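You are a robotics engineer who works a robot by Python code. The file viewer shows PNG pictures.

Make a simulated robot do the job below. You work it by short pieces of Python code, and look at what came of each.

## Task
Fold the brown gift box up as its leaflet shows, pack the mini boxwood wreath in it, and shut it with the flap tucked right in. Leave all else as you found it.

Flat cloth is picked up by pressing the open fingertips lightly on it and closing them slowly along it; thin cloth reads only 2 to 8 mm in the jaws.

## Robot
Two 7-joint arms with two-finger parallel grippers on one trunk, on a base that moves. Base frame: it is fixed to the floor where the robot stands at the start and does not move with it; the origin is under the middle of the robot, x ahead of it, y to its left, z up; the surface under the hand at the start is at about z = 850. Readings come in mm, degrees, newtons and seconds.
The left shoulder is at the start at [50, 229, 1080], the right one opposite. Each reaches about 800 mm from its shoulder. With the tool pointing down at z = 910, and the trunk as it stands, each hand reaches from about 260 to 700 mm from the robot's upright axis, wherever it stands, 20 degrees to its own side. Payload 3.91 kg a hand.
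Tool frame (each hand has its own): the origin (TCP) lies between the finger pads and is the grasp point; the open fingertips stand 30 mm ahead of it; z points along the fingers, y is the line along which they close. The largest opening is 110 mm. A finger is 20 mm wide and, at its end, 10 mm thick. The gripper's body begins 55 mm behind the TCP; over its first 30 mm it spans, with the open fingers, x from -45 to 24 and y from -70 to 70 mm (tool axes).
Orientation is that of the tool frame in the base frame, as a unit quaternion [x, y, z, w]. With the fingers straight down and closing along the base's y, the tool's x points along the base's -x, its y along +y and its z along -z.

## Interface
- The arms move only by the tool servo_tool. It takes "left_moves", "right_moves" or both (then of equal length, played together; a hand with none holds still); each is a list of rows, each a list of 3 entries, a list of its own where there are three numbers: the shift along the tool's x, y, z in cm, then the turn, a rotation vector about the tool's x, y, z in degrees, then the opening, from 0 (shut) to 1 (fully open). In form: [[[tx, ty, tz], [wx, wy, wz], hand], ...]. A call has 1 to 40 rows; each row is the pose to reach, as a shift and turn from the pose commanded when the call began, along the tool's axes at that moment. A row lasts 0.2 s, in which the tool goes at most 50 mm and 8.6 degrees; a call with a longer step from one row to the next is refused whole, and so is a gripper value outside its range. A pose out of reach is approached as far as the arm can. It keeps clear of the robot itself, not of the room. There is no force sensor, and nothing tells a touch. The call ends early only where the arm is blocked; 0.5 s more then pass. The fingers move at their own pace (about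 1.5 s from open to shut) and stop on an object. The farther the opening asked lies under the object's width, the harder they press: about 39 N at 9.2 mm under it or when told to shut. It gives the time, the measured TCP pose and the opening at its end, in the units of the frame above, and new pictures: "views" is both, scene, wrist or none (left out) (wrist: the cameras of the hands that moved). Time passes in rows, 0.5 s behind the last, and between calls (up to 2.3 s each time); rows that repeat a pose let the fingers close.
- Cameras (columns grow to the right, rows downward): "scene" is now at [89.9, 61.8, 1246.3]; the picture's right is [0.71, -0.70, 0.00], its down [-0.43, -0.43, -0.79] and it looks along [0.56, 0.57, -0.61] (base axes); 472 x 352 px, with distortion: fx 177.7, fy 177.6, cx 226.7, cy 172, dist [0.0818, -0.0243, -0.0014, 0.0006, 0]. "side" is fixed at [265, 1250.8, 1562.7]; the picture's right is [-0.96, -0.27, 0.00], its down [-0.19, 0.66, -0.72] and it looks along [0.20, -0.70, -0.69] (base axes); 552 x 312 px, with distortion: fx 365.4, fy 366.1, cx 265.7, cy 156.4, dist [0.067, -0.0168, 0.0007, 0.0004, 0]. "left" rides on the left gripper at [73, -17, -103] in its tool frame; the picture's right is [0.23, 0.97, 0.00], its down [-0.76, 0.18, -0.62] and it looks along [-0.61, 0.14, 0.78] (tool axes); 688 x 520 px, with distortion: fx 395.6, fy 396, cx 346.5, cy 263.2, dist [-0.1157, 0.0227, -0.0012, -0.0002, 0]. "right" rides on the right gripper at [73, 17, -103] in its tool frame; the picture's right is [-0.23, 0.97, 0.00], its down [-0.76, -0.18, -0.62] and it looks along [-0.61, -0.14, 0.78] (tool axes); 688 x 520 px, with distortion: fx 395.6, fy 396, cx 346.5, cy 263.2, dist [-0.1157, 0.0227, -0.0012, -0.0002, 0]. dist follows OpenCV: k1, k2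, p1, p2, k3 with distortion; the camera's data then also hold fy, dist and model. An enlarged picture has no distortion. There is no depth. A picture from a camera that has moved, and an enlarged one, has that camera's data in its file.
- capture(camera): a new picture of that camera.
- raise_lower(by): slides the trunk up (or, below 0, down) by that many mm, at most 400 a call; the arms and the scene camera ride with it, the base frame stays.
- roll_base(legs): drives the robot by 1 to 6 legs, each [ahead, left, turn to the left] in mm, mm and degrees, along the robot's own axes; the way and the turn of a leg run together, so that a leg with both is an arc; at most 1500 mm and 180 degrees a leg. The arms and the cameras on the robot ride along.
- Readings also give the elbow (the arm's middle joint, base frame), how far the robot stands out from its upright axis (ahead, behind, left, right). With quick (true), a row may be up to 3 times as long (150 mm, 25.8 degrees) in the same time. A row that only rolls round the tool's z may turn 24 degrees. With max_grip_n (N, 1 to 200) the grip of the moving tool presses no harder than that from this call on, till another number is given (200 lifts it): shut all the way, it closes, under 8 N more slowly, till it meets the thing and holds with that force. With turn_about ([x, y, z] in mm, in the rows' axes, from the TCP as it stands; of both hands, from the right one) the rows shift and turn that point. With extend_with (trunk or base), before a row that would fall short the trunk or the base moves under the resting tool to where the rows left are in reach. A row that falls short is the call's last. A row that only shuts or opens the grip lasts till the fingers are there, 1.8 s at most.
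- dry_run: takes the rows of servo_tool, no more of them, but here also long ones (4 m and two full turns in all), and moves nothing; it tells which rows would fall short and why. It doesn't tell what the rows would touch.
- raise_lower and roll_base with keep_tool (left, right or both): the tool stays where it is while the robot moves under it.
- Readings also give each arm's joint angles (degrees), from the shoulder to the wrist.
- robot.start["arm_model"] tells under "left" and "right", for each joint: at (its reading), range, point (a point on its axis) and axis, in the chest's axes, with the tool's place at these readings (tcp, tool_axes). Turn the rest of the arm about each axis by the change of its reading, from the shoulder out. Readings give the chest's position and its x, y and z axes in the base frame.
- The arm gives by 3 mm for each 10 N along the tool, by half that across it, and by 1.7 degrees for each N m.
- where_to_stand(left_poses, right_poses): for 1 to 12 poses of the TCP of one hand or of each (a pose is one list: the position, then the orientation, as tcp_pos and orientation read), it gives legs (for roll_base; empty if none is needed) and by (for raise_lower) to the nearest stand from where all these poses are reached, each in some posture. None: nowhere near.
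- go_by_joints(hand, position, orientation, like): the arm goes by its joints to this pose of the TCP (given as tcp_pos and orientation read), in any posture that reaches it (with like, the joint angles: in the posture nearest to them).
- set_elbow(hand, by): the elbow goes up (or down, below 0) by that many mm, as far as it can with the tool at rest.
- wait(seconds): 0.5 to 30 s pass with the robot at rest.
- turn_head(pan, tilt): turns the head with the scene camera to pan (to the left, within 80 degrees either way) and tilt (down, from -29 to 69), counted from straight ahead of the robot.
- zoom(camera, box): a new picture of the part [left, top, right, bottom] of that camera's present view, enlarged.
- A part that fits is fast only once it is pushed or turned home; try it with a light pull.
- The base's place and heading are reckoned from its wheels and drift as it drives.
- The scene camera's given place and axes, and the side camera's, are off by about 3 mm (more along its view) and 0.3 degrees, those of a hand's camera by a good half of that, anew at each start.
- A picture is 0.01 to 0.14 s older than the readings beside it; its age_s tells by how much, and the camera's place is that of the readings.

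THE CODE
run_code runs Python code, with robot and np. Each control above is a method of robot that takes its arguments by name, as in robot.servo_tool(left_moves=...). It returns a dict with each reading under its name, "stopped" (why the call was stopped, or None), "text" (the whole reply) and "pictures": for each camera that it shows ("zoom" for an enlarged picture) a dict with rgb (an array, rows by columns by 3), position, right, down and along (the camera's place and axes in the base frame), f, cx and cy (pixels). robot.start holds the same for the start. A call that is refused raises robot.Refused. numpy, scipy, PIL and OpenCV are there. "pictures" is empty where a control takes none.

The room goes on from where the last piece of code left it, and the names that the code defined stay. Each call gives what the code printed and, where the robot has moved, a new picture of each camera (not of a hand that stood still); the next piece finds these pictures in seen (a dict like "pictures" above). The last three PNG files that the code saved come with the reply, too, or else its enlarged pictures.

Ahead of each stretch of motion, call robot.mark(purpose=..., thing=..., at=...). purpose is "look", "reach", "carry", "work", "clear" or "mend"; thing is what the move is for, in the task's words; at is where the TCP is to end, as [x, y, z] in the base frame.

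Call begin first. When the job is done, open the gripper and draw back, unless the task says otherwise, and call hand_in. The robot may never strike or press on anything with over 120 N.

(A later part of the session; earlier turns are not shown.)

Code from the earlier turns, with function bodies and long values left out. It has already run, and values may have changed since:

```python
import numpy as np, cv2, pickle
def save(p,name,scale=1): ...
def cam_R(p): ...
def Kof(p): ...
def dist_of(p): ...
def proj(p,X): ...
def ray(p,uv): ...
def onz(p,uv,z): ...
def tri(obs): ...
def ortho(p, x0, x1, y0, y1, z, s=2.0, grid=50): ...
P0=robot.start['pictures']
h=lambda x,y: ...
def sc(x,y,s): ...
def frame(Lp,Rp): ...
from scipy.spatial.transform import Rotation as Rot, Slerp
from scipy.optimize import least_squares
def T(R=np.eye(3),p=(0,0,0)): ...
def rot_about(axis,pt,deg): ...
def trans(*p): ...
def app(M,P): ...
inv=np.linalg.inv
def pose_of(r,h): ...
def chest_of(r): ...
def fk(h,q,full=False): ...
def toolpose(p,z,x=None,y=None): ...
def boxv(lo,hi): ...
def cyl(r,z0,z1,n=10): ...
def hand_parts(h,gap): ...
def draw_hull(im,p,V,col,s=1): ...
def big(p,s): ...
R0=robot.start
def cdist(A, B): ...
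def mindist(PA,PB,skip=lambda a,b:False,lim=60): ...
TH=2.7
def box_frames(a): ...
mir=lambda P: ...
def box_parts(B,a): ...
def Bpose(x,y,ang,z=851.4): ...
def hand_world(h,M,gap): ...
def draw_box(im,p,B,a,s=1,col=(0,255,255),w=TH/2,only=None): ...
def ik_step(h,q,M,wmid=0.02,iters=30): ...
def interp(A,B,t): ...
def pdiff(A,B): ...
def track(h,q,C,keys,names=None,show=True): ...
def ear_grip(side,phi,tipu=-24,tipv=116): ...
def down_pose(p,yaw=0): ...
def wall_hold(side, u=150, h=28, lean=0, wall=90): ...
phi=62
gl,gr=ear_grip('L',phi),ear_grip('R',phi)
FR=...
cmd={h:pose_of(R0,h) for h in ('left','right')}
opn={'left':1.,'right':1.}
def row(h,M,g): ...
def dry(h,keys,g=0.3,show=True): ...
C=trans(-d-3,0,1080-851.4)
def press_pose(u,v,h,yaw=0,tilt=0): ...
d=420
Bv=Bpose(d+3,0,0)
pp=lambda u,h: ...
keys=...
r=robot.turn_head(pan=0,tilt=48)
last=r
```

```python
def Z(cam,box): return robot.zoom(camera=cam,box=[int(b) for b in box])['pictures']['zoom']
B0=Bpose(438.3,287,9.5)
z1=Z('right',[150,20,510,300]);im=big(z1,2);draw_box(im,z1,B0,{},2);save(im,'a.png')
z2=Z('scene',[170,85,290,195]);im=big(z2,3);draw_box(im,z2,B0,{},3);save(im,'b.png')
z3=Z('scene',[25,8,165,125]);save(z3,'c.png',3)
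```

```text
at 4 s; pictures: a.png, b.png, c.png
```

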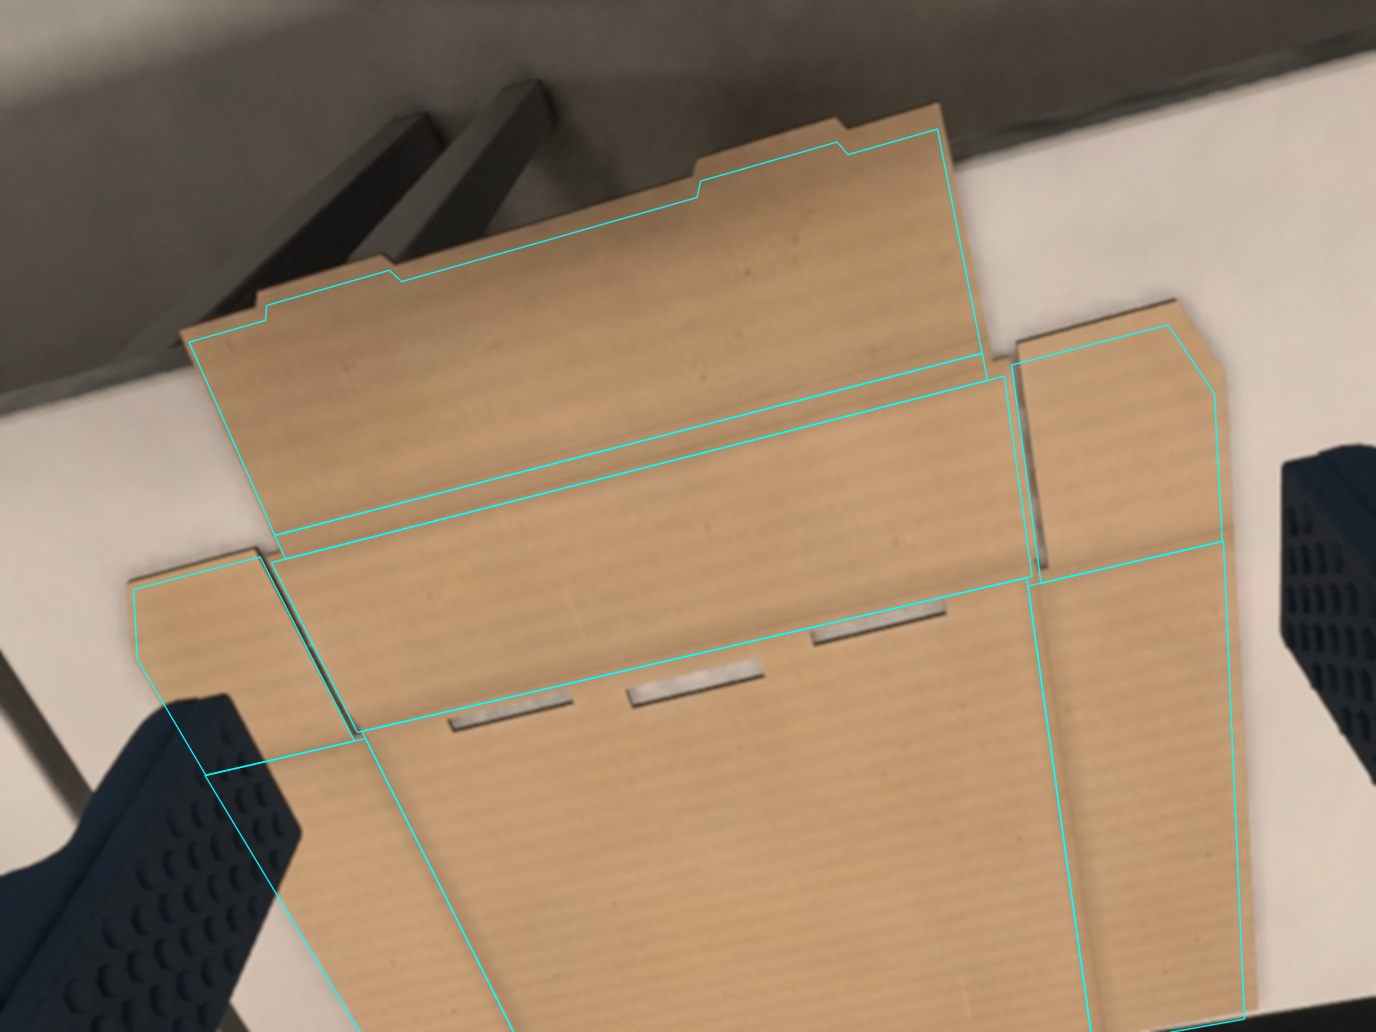

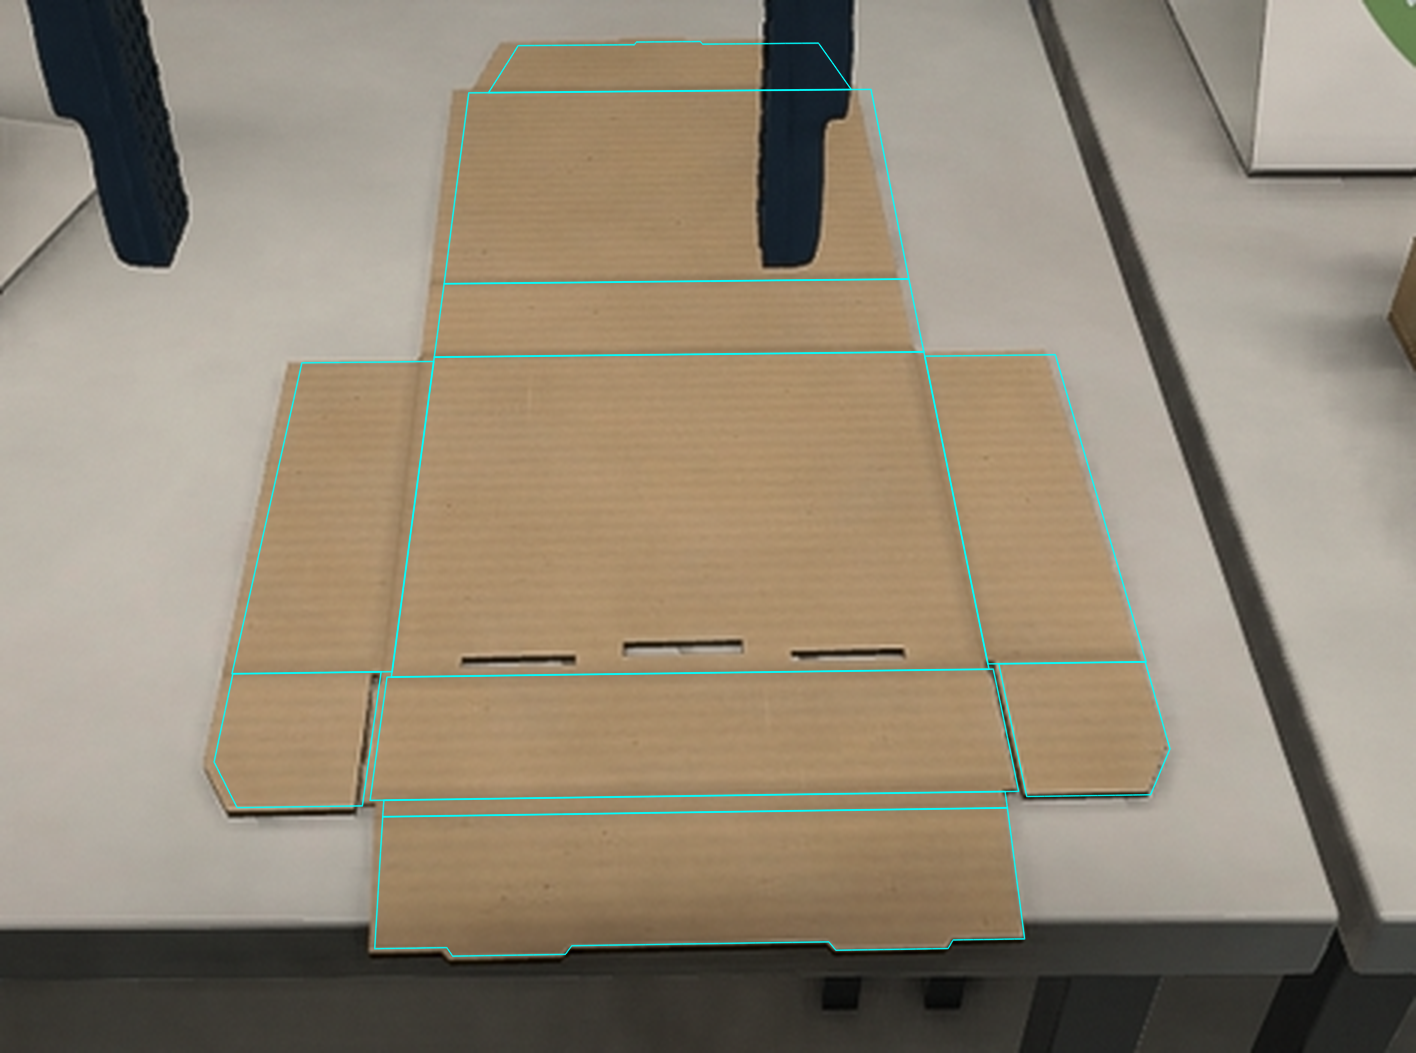

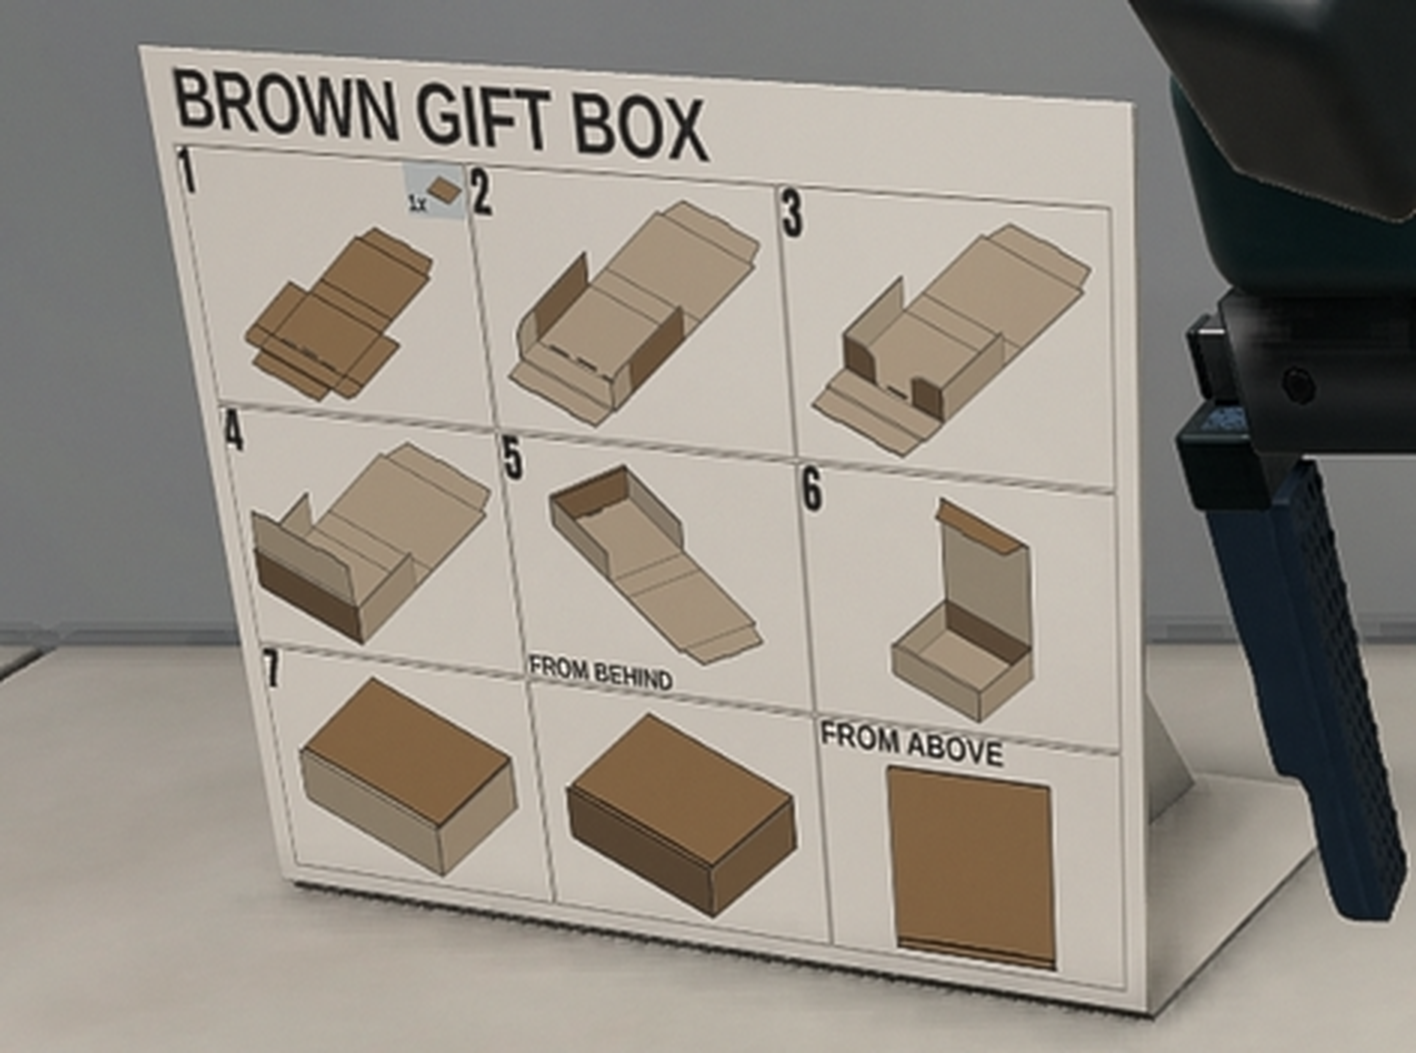

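```python
def fitbox(obs,B,a,free=('x','y','ang'),show=True):
    # obs: (picture,(px,py),panel,(u,v,w))
    base=dict(x=B[0,3],y=B[1,3],z=B[2,3],ang=np.degrees(np.arctan2(B[1,0],B[0,0])),pitch=0.,roll=0.);base.update(a)
    def mk(x):
        d=dict(base);d.update(zip(free,x))
        return Bpose(d['x'],d['y'],d['ang'],d['z'])@T(Rot.from_euler('yx',[d['pitch'],d['roll']],degrees=True).as_matrix()),d
    def res(x):
        Bm,d=mk(x);F=box_frames(d);out=[]
        for p,uv,k,X in obs:
            W=app(Bm@F[k],X);dep=(W[0]-p['position'])@np.array(p['along'])
            out+=list((proj(p,W)[0]-uv)*dep/p['f'])
        return np.array(out)
    s=least_squares(res,[base.get(k,0.) for k in free]);Bm,d=mk(s.x)
    if show: print({k:round(float(d[k]),1) for k in free},'res mm',np.round(np.linalg.norm(s.fun.reshape(-1,2),axis=1),1))
    return Bm,{k:v for k,v in d.items() if k not in('x','y','z','ang','pitch','roll')}
w=TH/2
o1=[(z1,sc(*uv,2),k,X) for uv,k,X in [((180,332),'iw',(-110.4,-90.5,w)),((939,104),'iw',(-110.4,90.5,w)),((127,584),'eR',(-56.2,-136.8,w)),((1176,302),'eL',(-56.2,136.8,w)),((1225,372),'eL',(-37,146.7,w)),((1018,343),'eL',(-56.2,99.5,w)),((627,690),'base',(8.3,-19,w)),((764,676),'base',(14.2,19,w))]]
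o2=[(z2,sc(*uv,3),k,X) for uv,k,X in [((369,949),'iw',(-110.4,90.5,w)),((1025,937),'iw',(-110.4,-90.5,w)),((227,811),'eL',(-56.2,136.8,w)),((1150,792),'eR',(-56.2,-136.8,w)),((289,362),'sL',(180,147.3,w)),((1052,351),'sR',(180,-147.3,w)),((453,90),'lid',(409,96.5,w))]]
for o in (o1,o2):
    fitbox(o,B0,{});fitbox(o,B0,{},('x','y','ang','z'))
e=np.r_[onz(z1,[sc(0,418,2),sc(1376,54,2)],850),onz(z2,[sc(0,927,3),sc(1335,920,3)],850)];print(e.round(1))
for i in (0,2): dd=e[i+1]-e[i];print(np.degrees(np.arctan(-dd[0]/dd[1])), e[i][0]+dd[0]*(271-e[i][1])/dd[1])

def sample(h,keys,v=30,wv=6.5,n=None,ease=True,blend=0):
    P=[cmd[h]]+list(keys);D=[P[0]]
    for A,B_ in zip(P[:-1],P[1:]):
        d_,a_=pdiff(A,B_);m=max(1,int(np.ceil(max(d_/v,a_/wv)*8)))
        D+=[interp(A,B_,t) for t in np.linspace(0,1,m+1)[1:]]
    for it in range(blend):
        D=[D[0]]+[interp(D[i],interp(D[i-1],D[i+1],.5),.5) for i in range(1,len(D)-1)]+[D[-1]]
    s=np.r_[0,np.cumsum([max(d_/v,a_/wv,1e-6) for d_,a_ in (pdiff(A,B_) for A,B_ in zip(D[:-1],D[1:]))])]
    L_=s[-1];nmin=int(np.ceil(L_))+((2 if L_>3 else 1) if ease else 0)
    n=max(n or 0,nmin,1)
    sp=np.minimum(1,np.minimum(np.arange(n)+1,n-np.arange(n))/3) if ease else np.ones(n)
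    tt=np.cumsum(sp)/sp.sum()*L_;out=[]
    for t in tt:
        i=min(len(D)-2,max(0,np.searchsorted(s,t)-1));out.append(interp(D[i],D[i+1],min(1,(t-s[i])/(s[i+1]-s[i]))))
    return out
def report(r):
    for h in ('left','right'):
        M=pose_of(r,h);d_,a_=pdiff(cmd[h],M)
        print(h,'tcp',np.round(M[:3,3],1),'off',np.round(M[:3,3]-cmd[h][:3,3],1),'ang',round(a_,1),'gap',r[h+'_finger_gap'],'q',np.round(r[h+'_joint angles']).astype(int),'el',np.round(r[h+'_elbow']).astype(int))
    print('t',r['time'],'chest z',r['chest position'][2],'stopped',r['stopped'])
def play(seq,test=False,quiet=False,**kw):
    # seq: {hand:(poses, gaps mm or one gap)}
    global last
    n=max(len(v[0]) for v in seq.values());S={}
    for h,(P,g) in seq.items():
        g=[g]*len(P) if np.isscalar(g) else list(g)
        S[h]=(list(P)+[P[-1]]*(n-len(P)),g+[g[-1]]*(n-len(g)))
    if test:
        idx=sorted(set(np.round(np.linspace(0,n-1,min(n,40))).astype(int)))
        r=robot.dry_run(**{h+'_moves':[row(h,P[i],g[i]/110) for i in idx] for h,(P,g) in S.items()});print('dry:',n,'rows;',r['text']);return r['text'].startswith('every row')
    for i0 in range(0,n,40):
        i1=min(n,i0+40)
        r=robot.servo_tool(**{h+'_moves':[row(h,P[i],g[i]/110) for i in range(i0,i1)] for h,(P,g) in S.items()},**kw)
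        for h,(P,g) in S.items(): cmd[h]=P[i1-1];opn[h]=g[i1-1]/110
        last=r
        if r['stopped']:
            print('STOPPED',r['text']);report(r)
            for h in S: cmd[h]=pose_of(r,h)
            raise RuntimeError('stopped')
    if not quiet: report(r)
    return r
def mark(purpose,thing,M): robot.mark(purpose=purpose,thing=thing,at=[float(x) for x in np.round(M[:3,3],1)])
def both(kl,kr,**kw):
    n=max(len(sample('left',kl,**kw)),len(sample('right',kr,**kw)))
    return sample('left',kl,n=n,**kw),sample('right',kr,n=n,**kw)
cmd={h:pose_of(last,h) for h in cmd}
```

```text
{'x': 434.7, 'y': 288.3, 'ang': 10.1} res mm [1.6 0.6 1.9 0.9 1.4 1.  1.1 0.8]
{'x': 433.6, 'y': 288.5, 'ang': 10.2, 'z': 855.2} res mm [0.2 0.3 0.2 0.2 0.1 0.5 0.1 0.2]
{'x': 438.0, 'y': 288.6, 'ang': 10.1} res mm [1.  1.  1.6 1.4 1.5 2.7 2.1]
{'x': 434.5, 'y': 288.1, 'ang': 10.1, 'z': 855.0} res mm [1.1 0.2 0.3 0.2 0.2 1.6 1. ]
[[358.9 125.2 850. ]
 [308.8 452.1 850. ]
 [308.5 465.6 850. ]
 [366.2  91.9 850. ]]
8.724179881100273 336.56813014816055
8.780268750767776 338.5210744175741
at 4 s; pictures: none, as the robot has not moved
```

```python
B0=Bpose(434.3,288.3,10.1,851.4)
TA=8.75;nT=np.array([np.cos(np.radians(TA)),np.sin(np.radians(TA)),0]);tT=np.array([-nT[1],nT[0],0])
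E0=np.array([336.3,271,0])
o=B0[:3,3]-nT*((B0[:3,3]-E0)@nT-3);B1=Bpose(o[0],o[1],TA,852.5);print(o)
kr=[B0@pp(105,90),B0@pp(105,25),B0@pp(105,12)]
kl=[B1@gl@trans(15,0,-75)]
pl,pr=both(kl,kr,blend=30)
seq={'left':(pl,30),'right':(pr,90)}
if play(seq,test=True):
    mark('reach','brown gift box',B0@pp(105,-0.5))
    slow=[interp(pr[-1],B0@pp(105,-0.5),t) for t in (0.4,0.7,0.9,1)]
    r=play({'left':(pl,30),'right':(pr+slow,90)})
    print('tip z',app(pose_of(r,'right'),boxv((-10,-50,0),(10,50,30)))[:,2].min())
```

```text
[338.93184878 273.62143761 851.4       ]
dry: 17 rows; every row is in reach
left tcp [221.2 458.4 854. ] off [-1.5 -1.4  1.5] ang 0.1 gap 30.4 q [-24  14  21 124 106 -71  14] el [-172  514  798]
right tcp [536.5 278.9 885.5] off [-0.2 -0.1  3.2] ang 0.4 gap 90.0 q [ 86   8 -85  56  79 -81  27] el [ 318   22 1067]
t 9.4 chest z 1081.9 stopped None
tip z 853.8647406323056
at 9 s; pictures: scene, right, left, side
```

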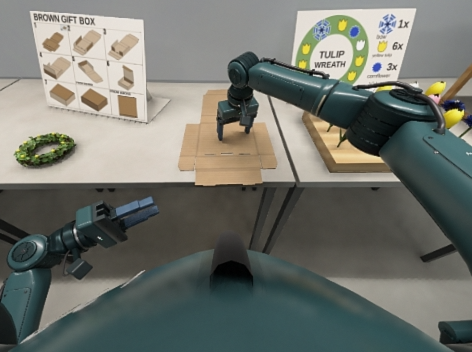

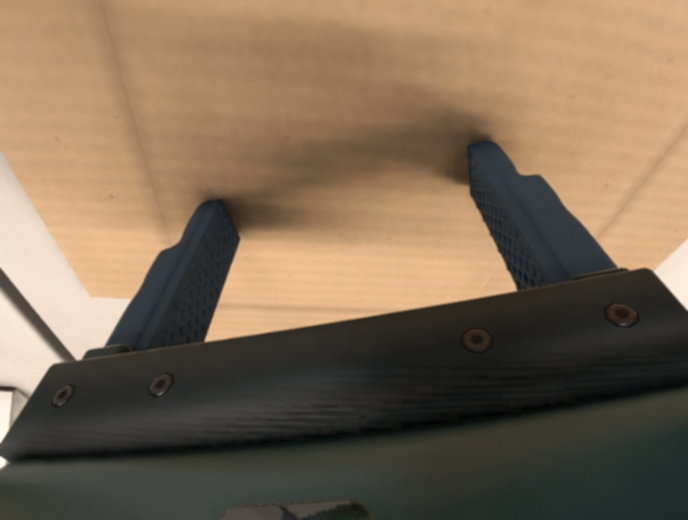

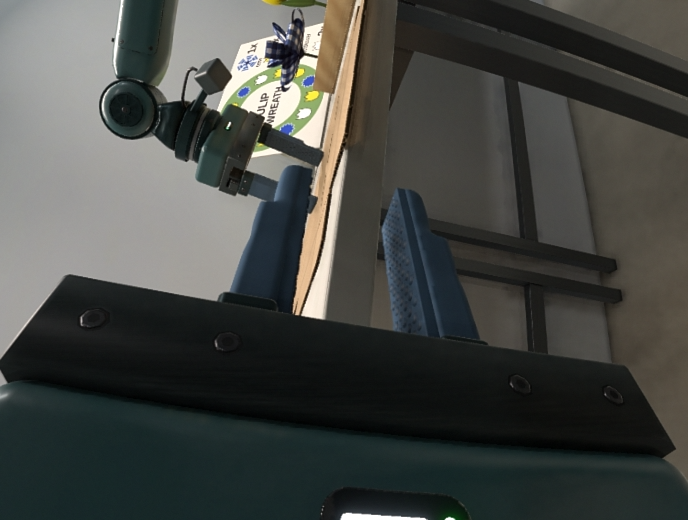

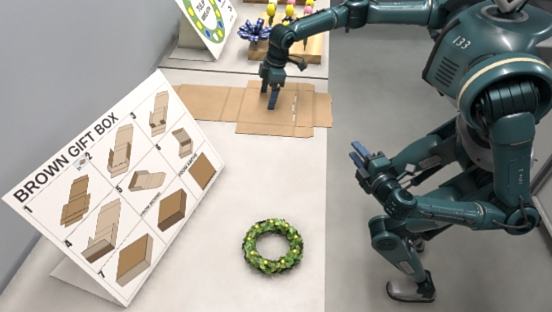

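```python
B1=Bpose(338.9,273.6,TA,851.4)
tgt=B1@pp(104,-0.5)
mark('carry','brown gift box',tgt)
r=play({'right':(sample('right',[tgt],v=18),90)})
B1=Bpose(338.9,273.6,TA,852.8)
z2=Z('scene',[170,105,290,225]);im=big(z2,3);draw_box(im,z2,B1,{},3);save(im,'a.png')
z1=Z('left',[220,60,480,330]);im=big(z1,2);draw_box(im,z1,B1,{},2);save(im,'b.png')
```

```text
left tcp [221.1 458.5 854. ] off [-1.6 -1.3  1.5] ang 0.1 gap 30.4 q [-24  14  21 124 106 -72  15] el [-171  516  799]
right tcp [439.5 261.3 885.6] off [-0.5 -0.4  3.3] ang 0.4 gap 90.0 q [ 87  20 -87  88  78 -83  48] el [ 318  -48 1065]
t 11.2 chest z 1078.3 stopped None
at 11 s; pictures: scene, right, side, a.png, b.png
```

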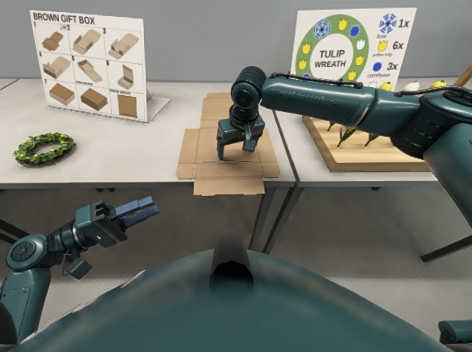

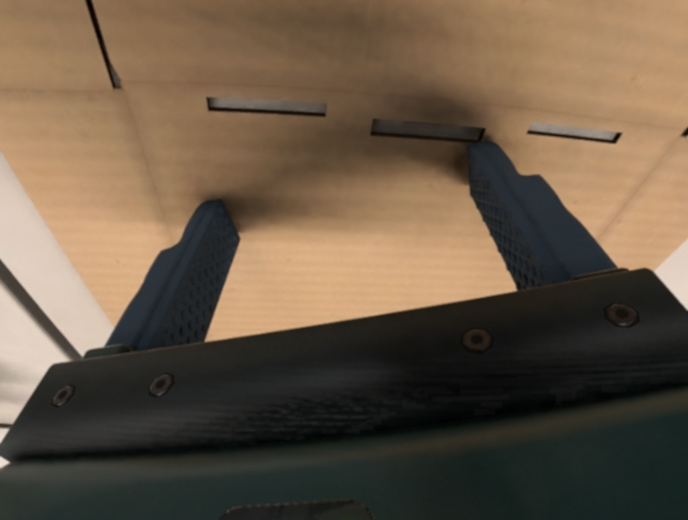

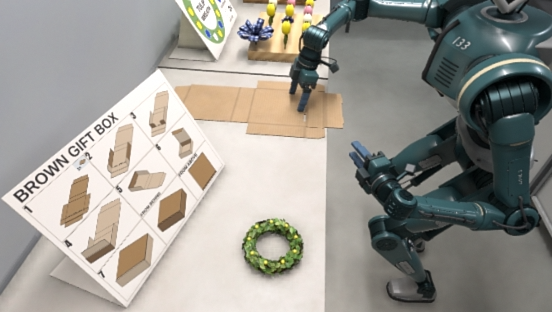

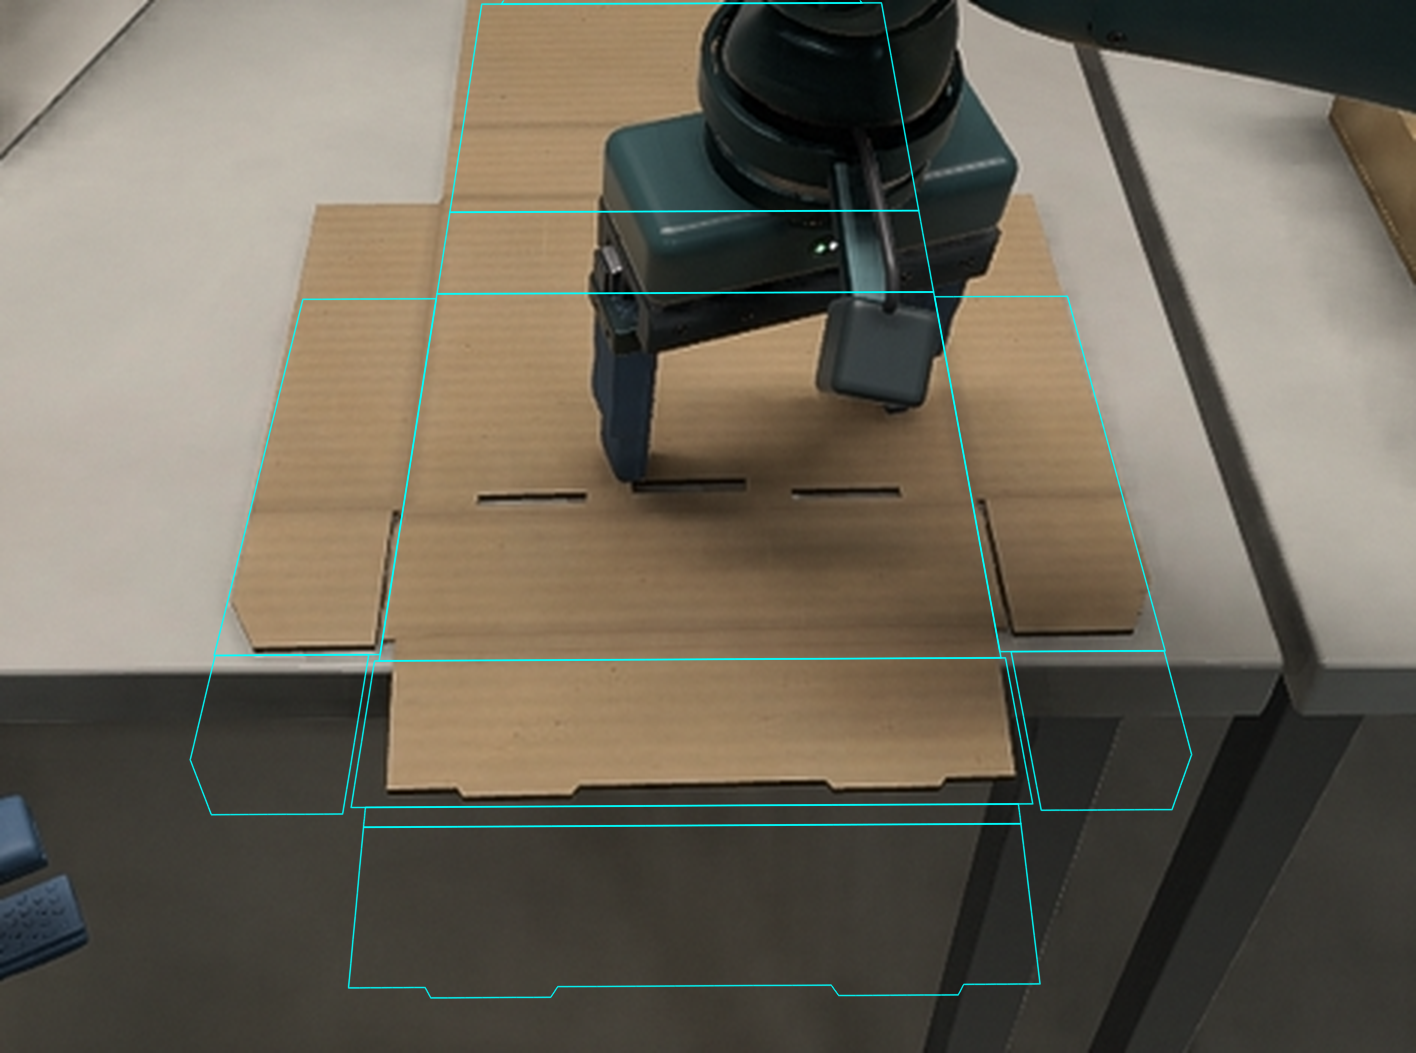

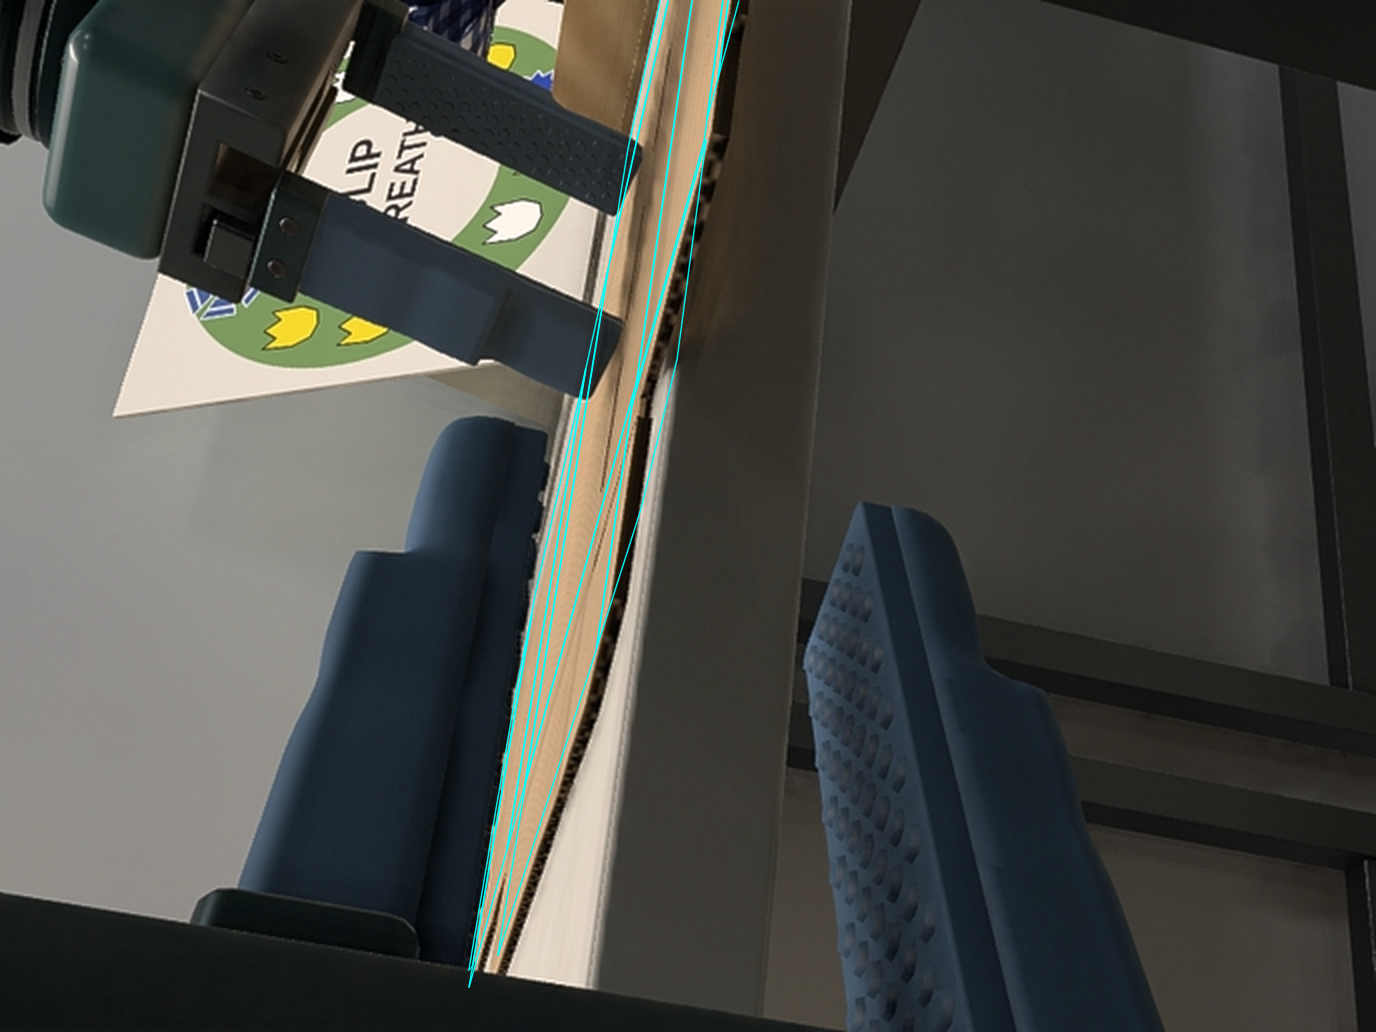

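```python
o2=[(z2,sc(*uv,3),k,X) for uv,k,X in [((387,787),'iw',(-110.4,90.5,w)),((1016,772),'iw',(-110.4,-90.5,w)),((253,647),'eL',(-56.2,136.8,w)),((1134,629),'eR',(-56.2,-136.8,w)),((316,205),'sL',(180,147.3,w)),((1033,194),'sR',(180,-147.3,w))]]
Bs,_=fitbox(o2,B1,{});fitbox(o2,B1,{},('x','y','ang','z'))
z3=Z('right',[80,0,688,300]);im=big(z3,2);draw_box(im,z3,Bs,{},2);save(im,'a.png')
z4=Z('left',[280,120,400,320]);im=big(z4,2);draw_box(im,z4,Bs,{},2,only=['eL','iw','sL']);save(im,'b.png')
```

```text
{'x': 403.1, 'y': 282.7, 'ang': 10.0} res mm [0.5 0.8 0.9 0.9 0.9 0.7]
{'x': 401.7, 'y': 282.5, 'ang': 10.0, 'z': 854.5} res mm [0.5 0.7 0.3 0.4 0.4 0.6]
at 11 s; pictures: a.png, b.png
```

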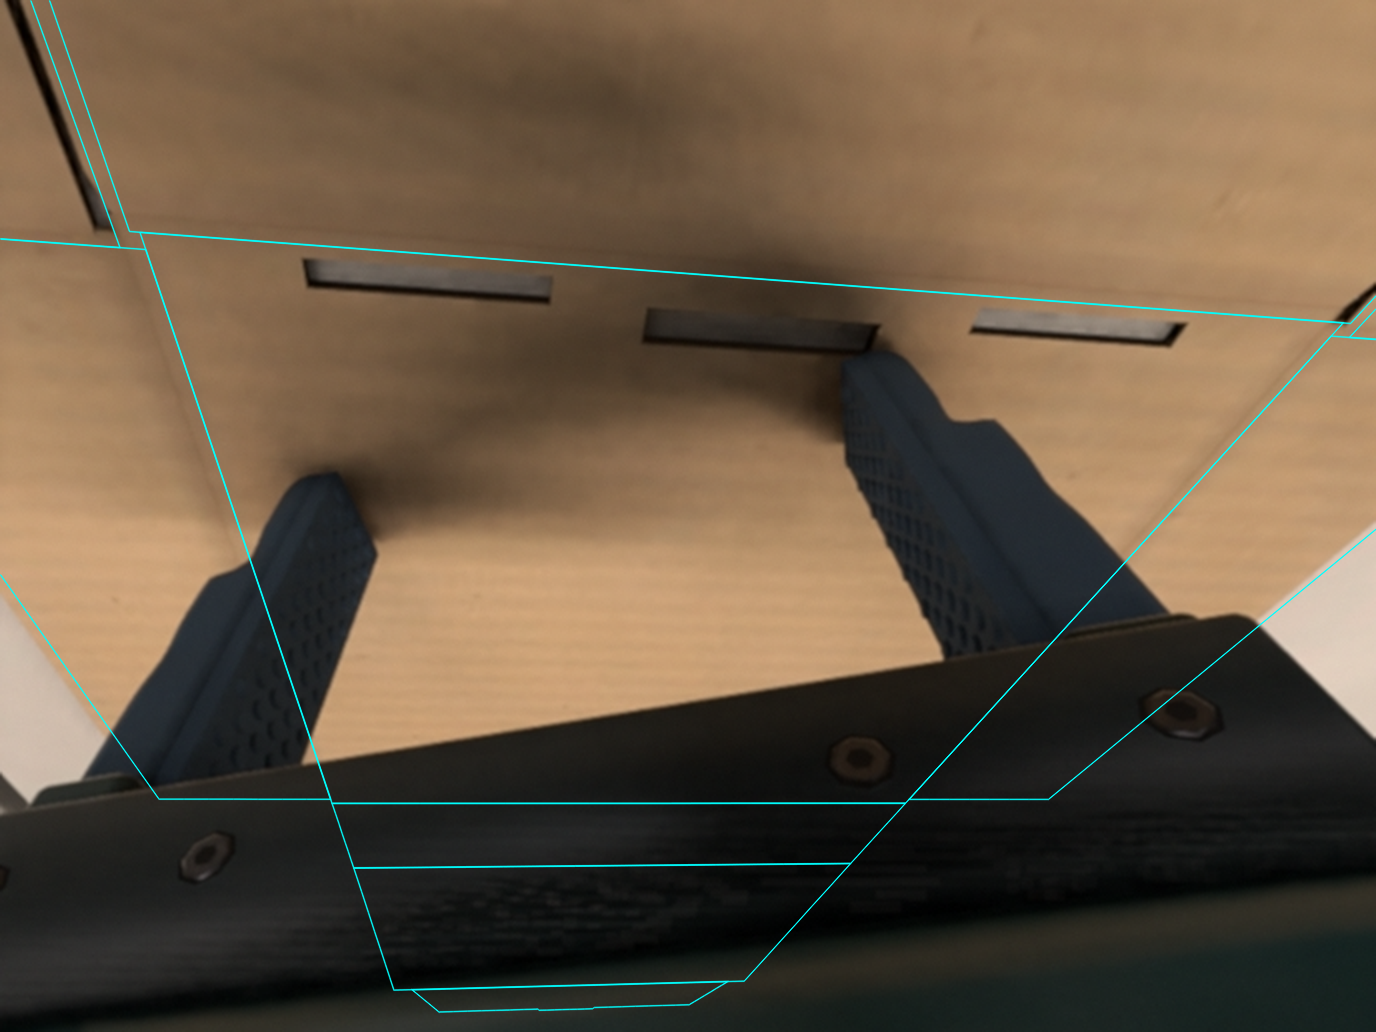

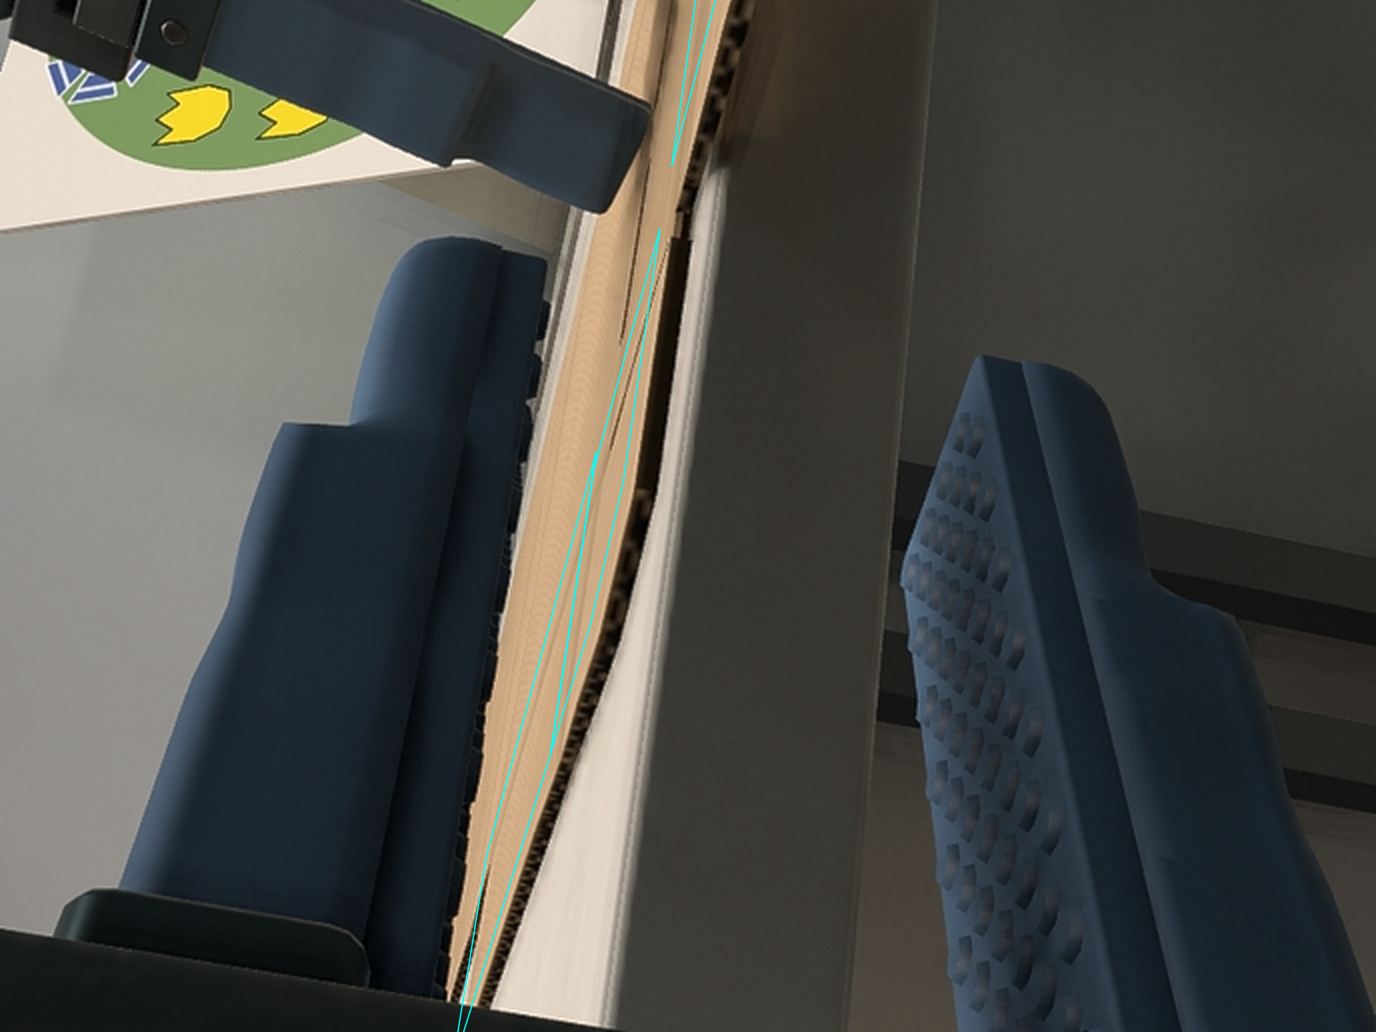

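```python
cmd['left']=T(cmd['left'][:3,:3],cmd['left'][:3,3]+np.array([-1.5,-1.3,1.4]))
Bs=Bpose(402.0,282.5,10.0,851.6);B1=Bpose(339.2,273.0,TA,851.6)
gi=ear_grip('L',phi,-89,64)
print(app(inv(Bs)@cmd['left'],(0,0,30)).round(1))
TAB={'table':app(Bpose(*E0[:2],TA,0),boxv((0,-900,820),(620,900,850)))}
print(mindist(hand_world('left',Bs@gi,30),TAB))
pl=sample('left',[Bs@gi@trans(0,0,-45),Bs@gi],blend=25)
pr=sample('right',[trans(0,0,8)@cmd['right']],n=len(pl))
mark('reach','brown gift box',Bs@gi)
r=play({'left':(pl+[pl[-1]],[30]*(len(pl)-2)+[22,14,0]),'right':(pr,90)},max_grip_n=25)
```

```text
[[-134.   177.9    2.3]]
(np.float64(15.0), 'f+tip', 'table')
left tcp [285.7 356.2 852. ] off [0.9 2.5 0.4] ang 0.1 gap 2.3 q [-15   6   1 123  85 -60  21] el [-121  472  776]
right tcp [438.8 260.7 891. ] off [-1.2 -1.   0.7] ang 0.2 gap 90.0 q [ 87  20 -87  88  78 -84  48] el [ 315  -45 1063]
t 13.6 chest z 1079.8 stopped None
at 14 s; pictures: scene, right, left, side
```

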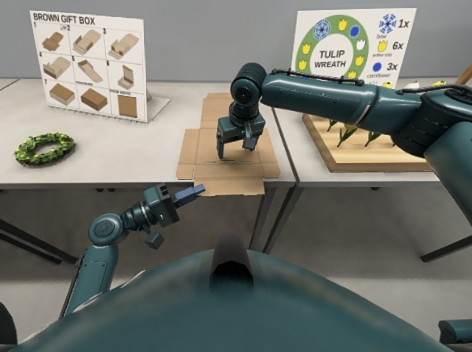

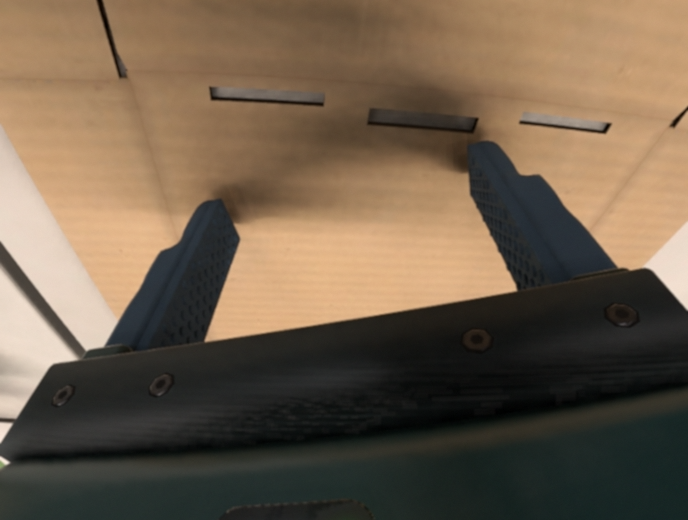

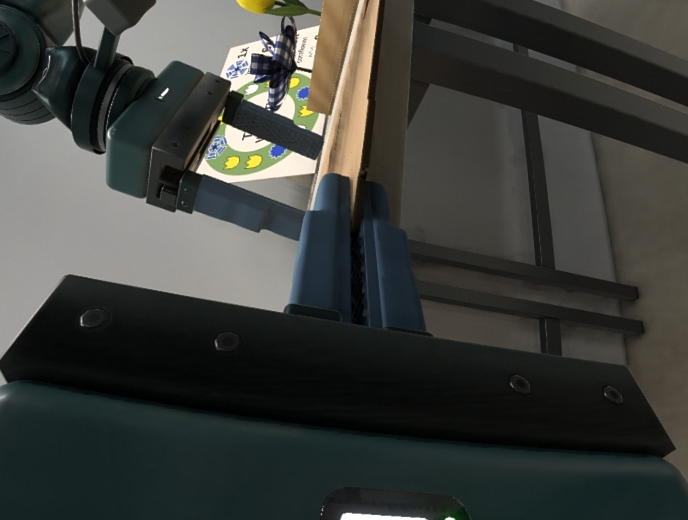

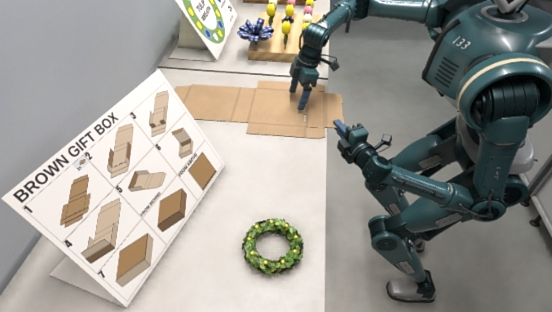

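```python
cmd['left']=T(cmd['left'][:3,:3],cmd['left'][:3,3]+np.array([0.5,1.3,0.2]))
tgt=B1@inv(Bs)@cmd['left']
mark('carry','brown gift box',tgt)
pl=sample('left',[tgt],v=18)
r=play({'left':(pl,0)})
pre=B1@gl@trans(0,0,-48)
mark('reach','brown gift box',pre)
rt=B1@pp(104,-0.7)
r=play({'left':([tgt],26),'right':([rt],90)},quiet=True)
pl=sample('left',[tgt@trans(0,0,-42),pre@trans(20,0,-12),pre],blend=12)
r=play({'left':(pl,26)})
z2=Z('scene',[170,105,290,225]);im=big(z2,3);draw_box(im,z2,B1,{},3);save(im,'a.png')
z1=Z('left',[220,60,480,330]);im=big(z1,2);draw_box(im,z1,B1,{},2,only=['eL','sL','iw']);save(im,'b.png')
```

```text
left tcp [223.7 347.1 851.3] off [-0.4 -0.9 -0.5] ang 0.3 gap 2.4 q [-27   6   3 131  89 -60  16] el [-184  468  795]
right tcp [438.8 260.6 891. ] off [-1.2 -1.1  0.7] ang 0.2 gap 90.0 q [ 87  20 -87  88  78 -84  48] el [ 315  -45 1063]
t 15.2 chest z 1079.8 stopped None
left tcp [253.3 447.8 850.1] off [ 2.1  1.3 -1.5] ang 0.6 gap 26.1 q [-19  16  15 120 104 -68  16] el [-146  527  796]
right tcp [439.3 261.9 883.3] off [-1.   0.8  1. ] ang 0.3 gap 90.0 q [ 86  20 -87  88  78 -83  48] el [ 317  -43 1061]
t 17.9 chest z 1080.1 stopped None
at 18 s; pictures: scene, right, left, side, a.png, b.png
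```

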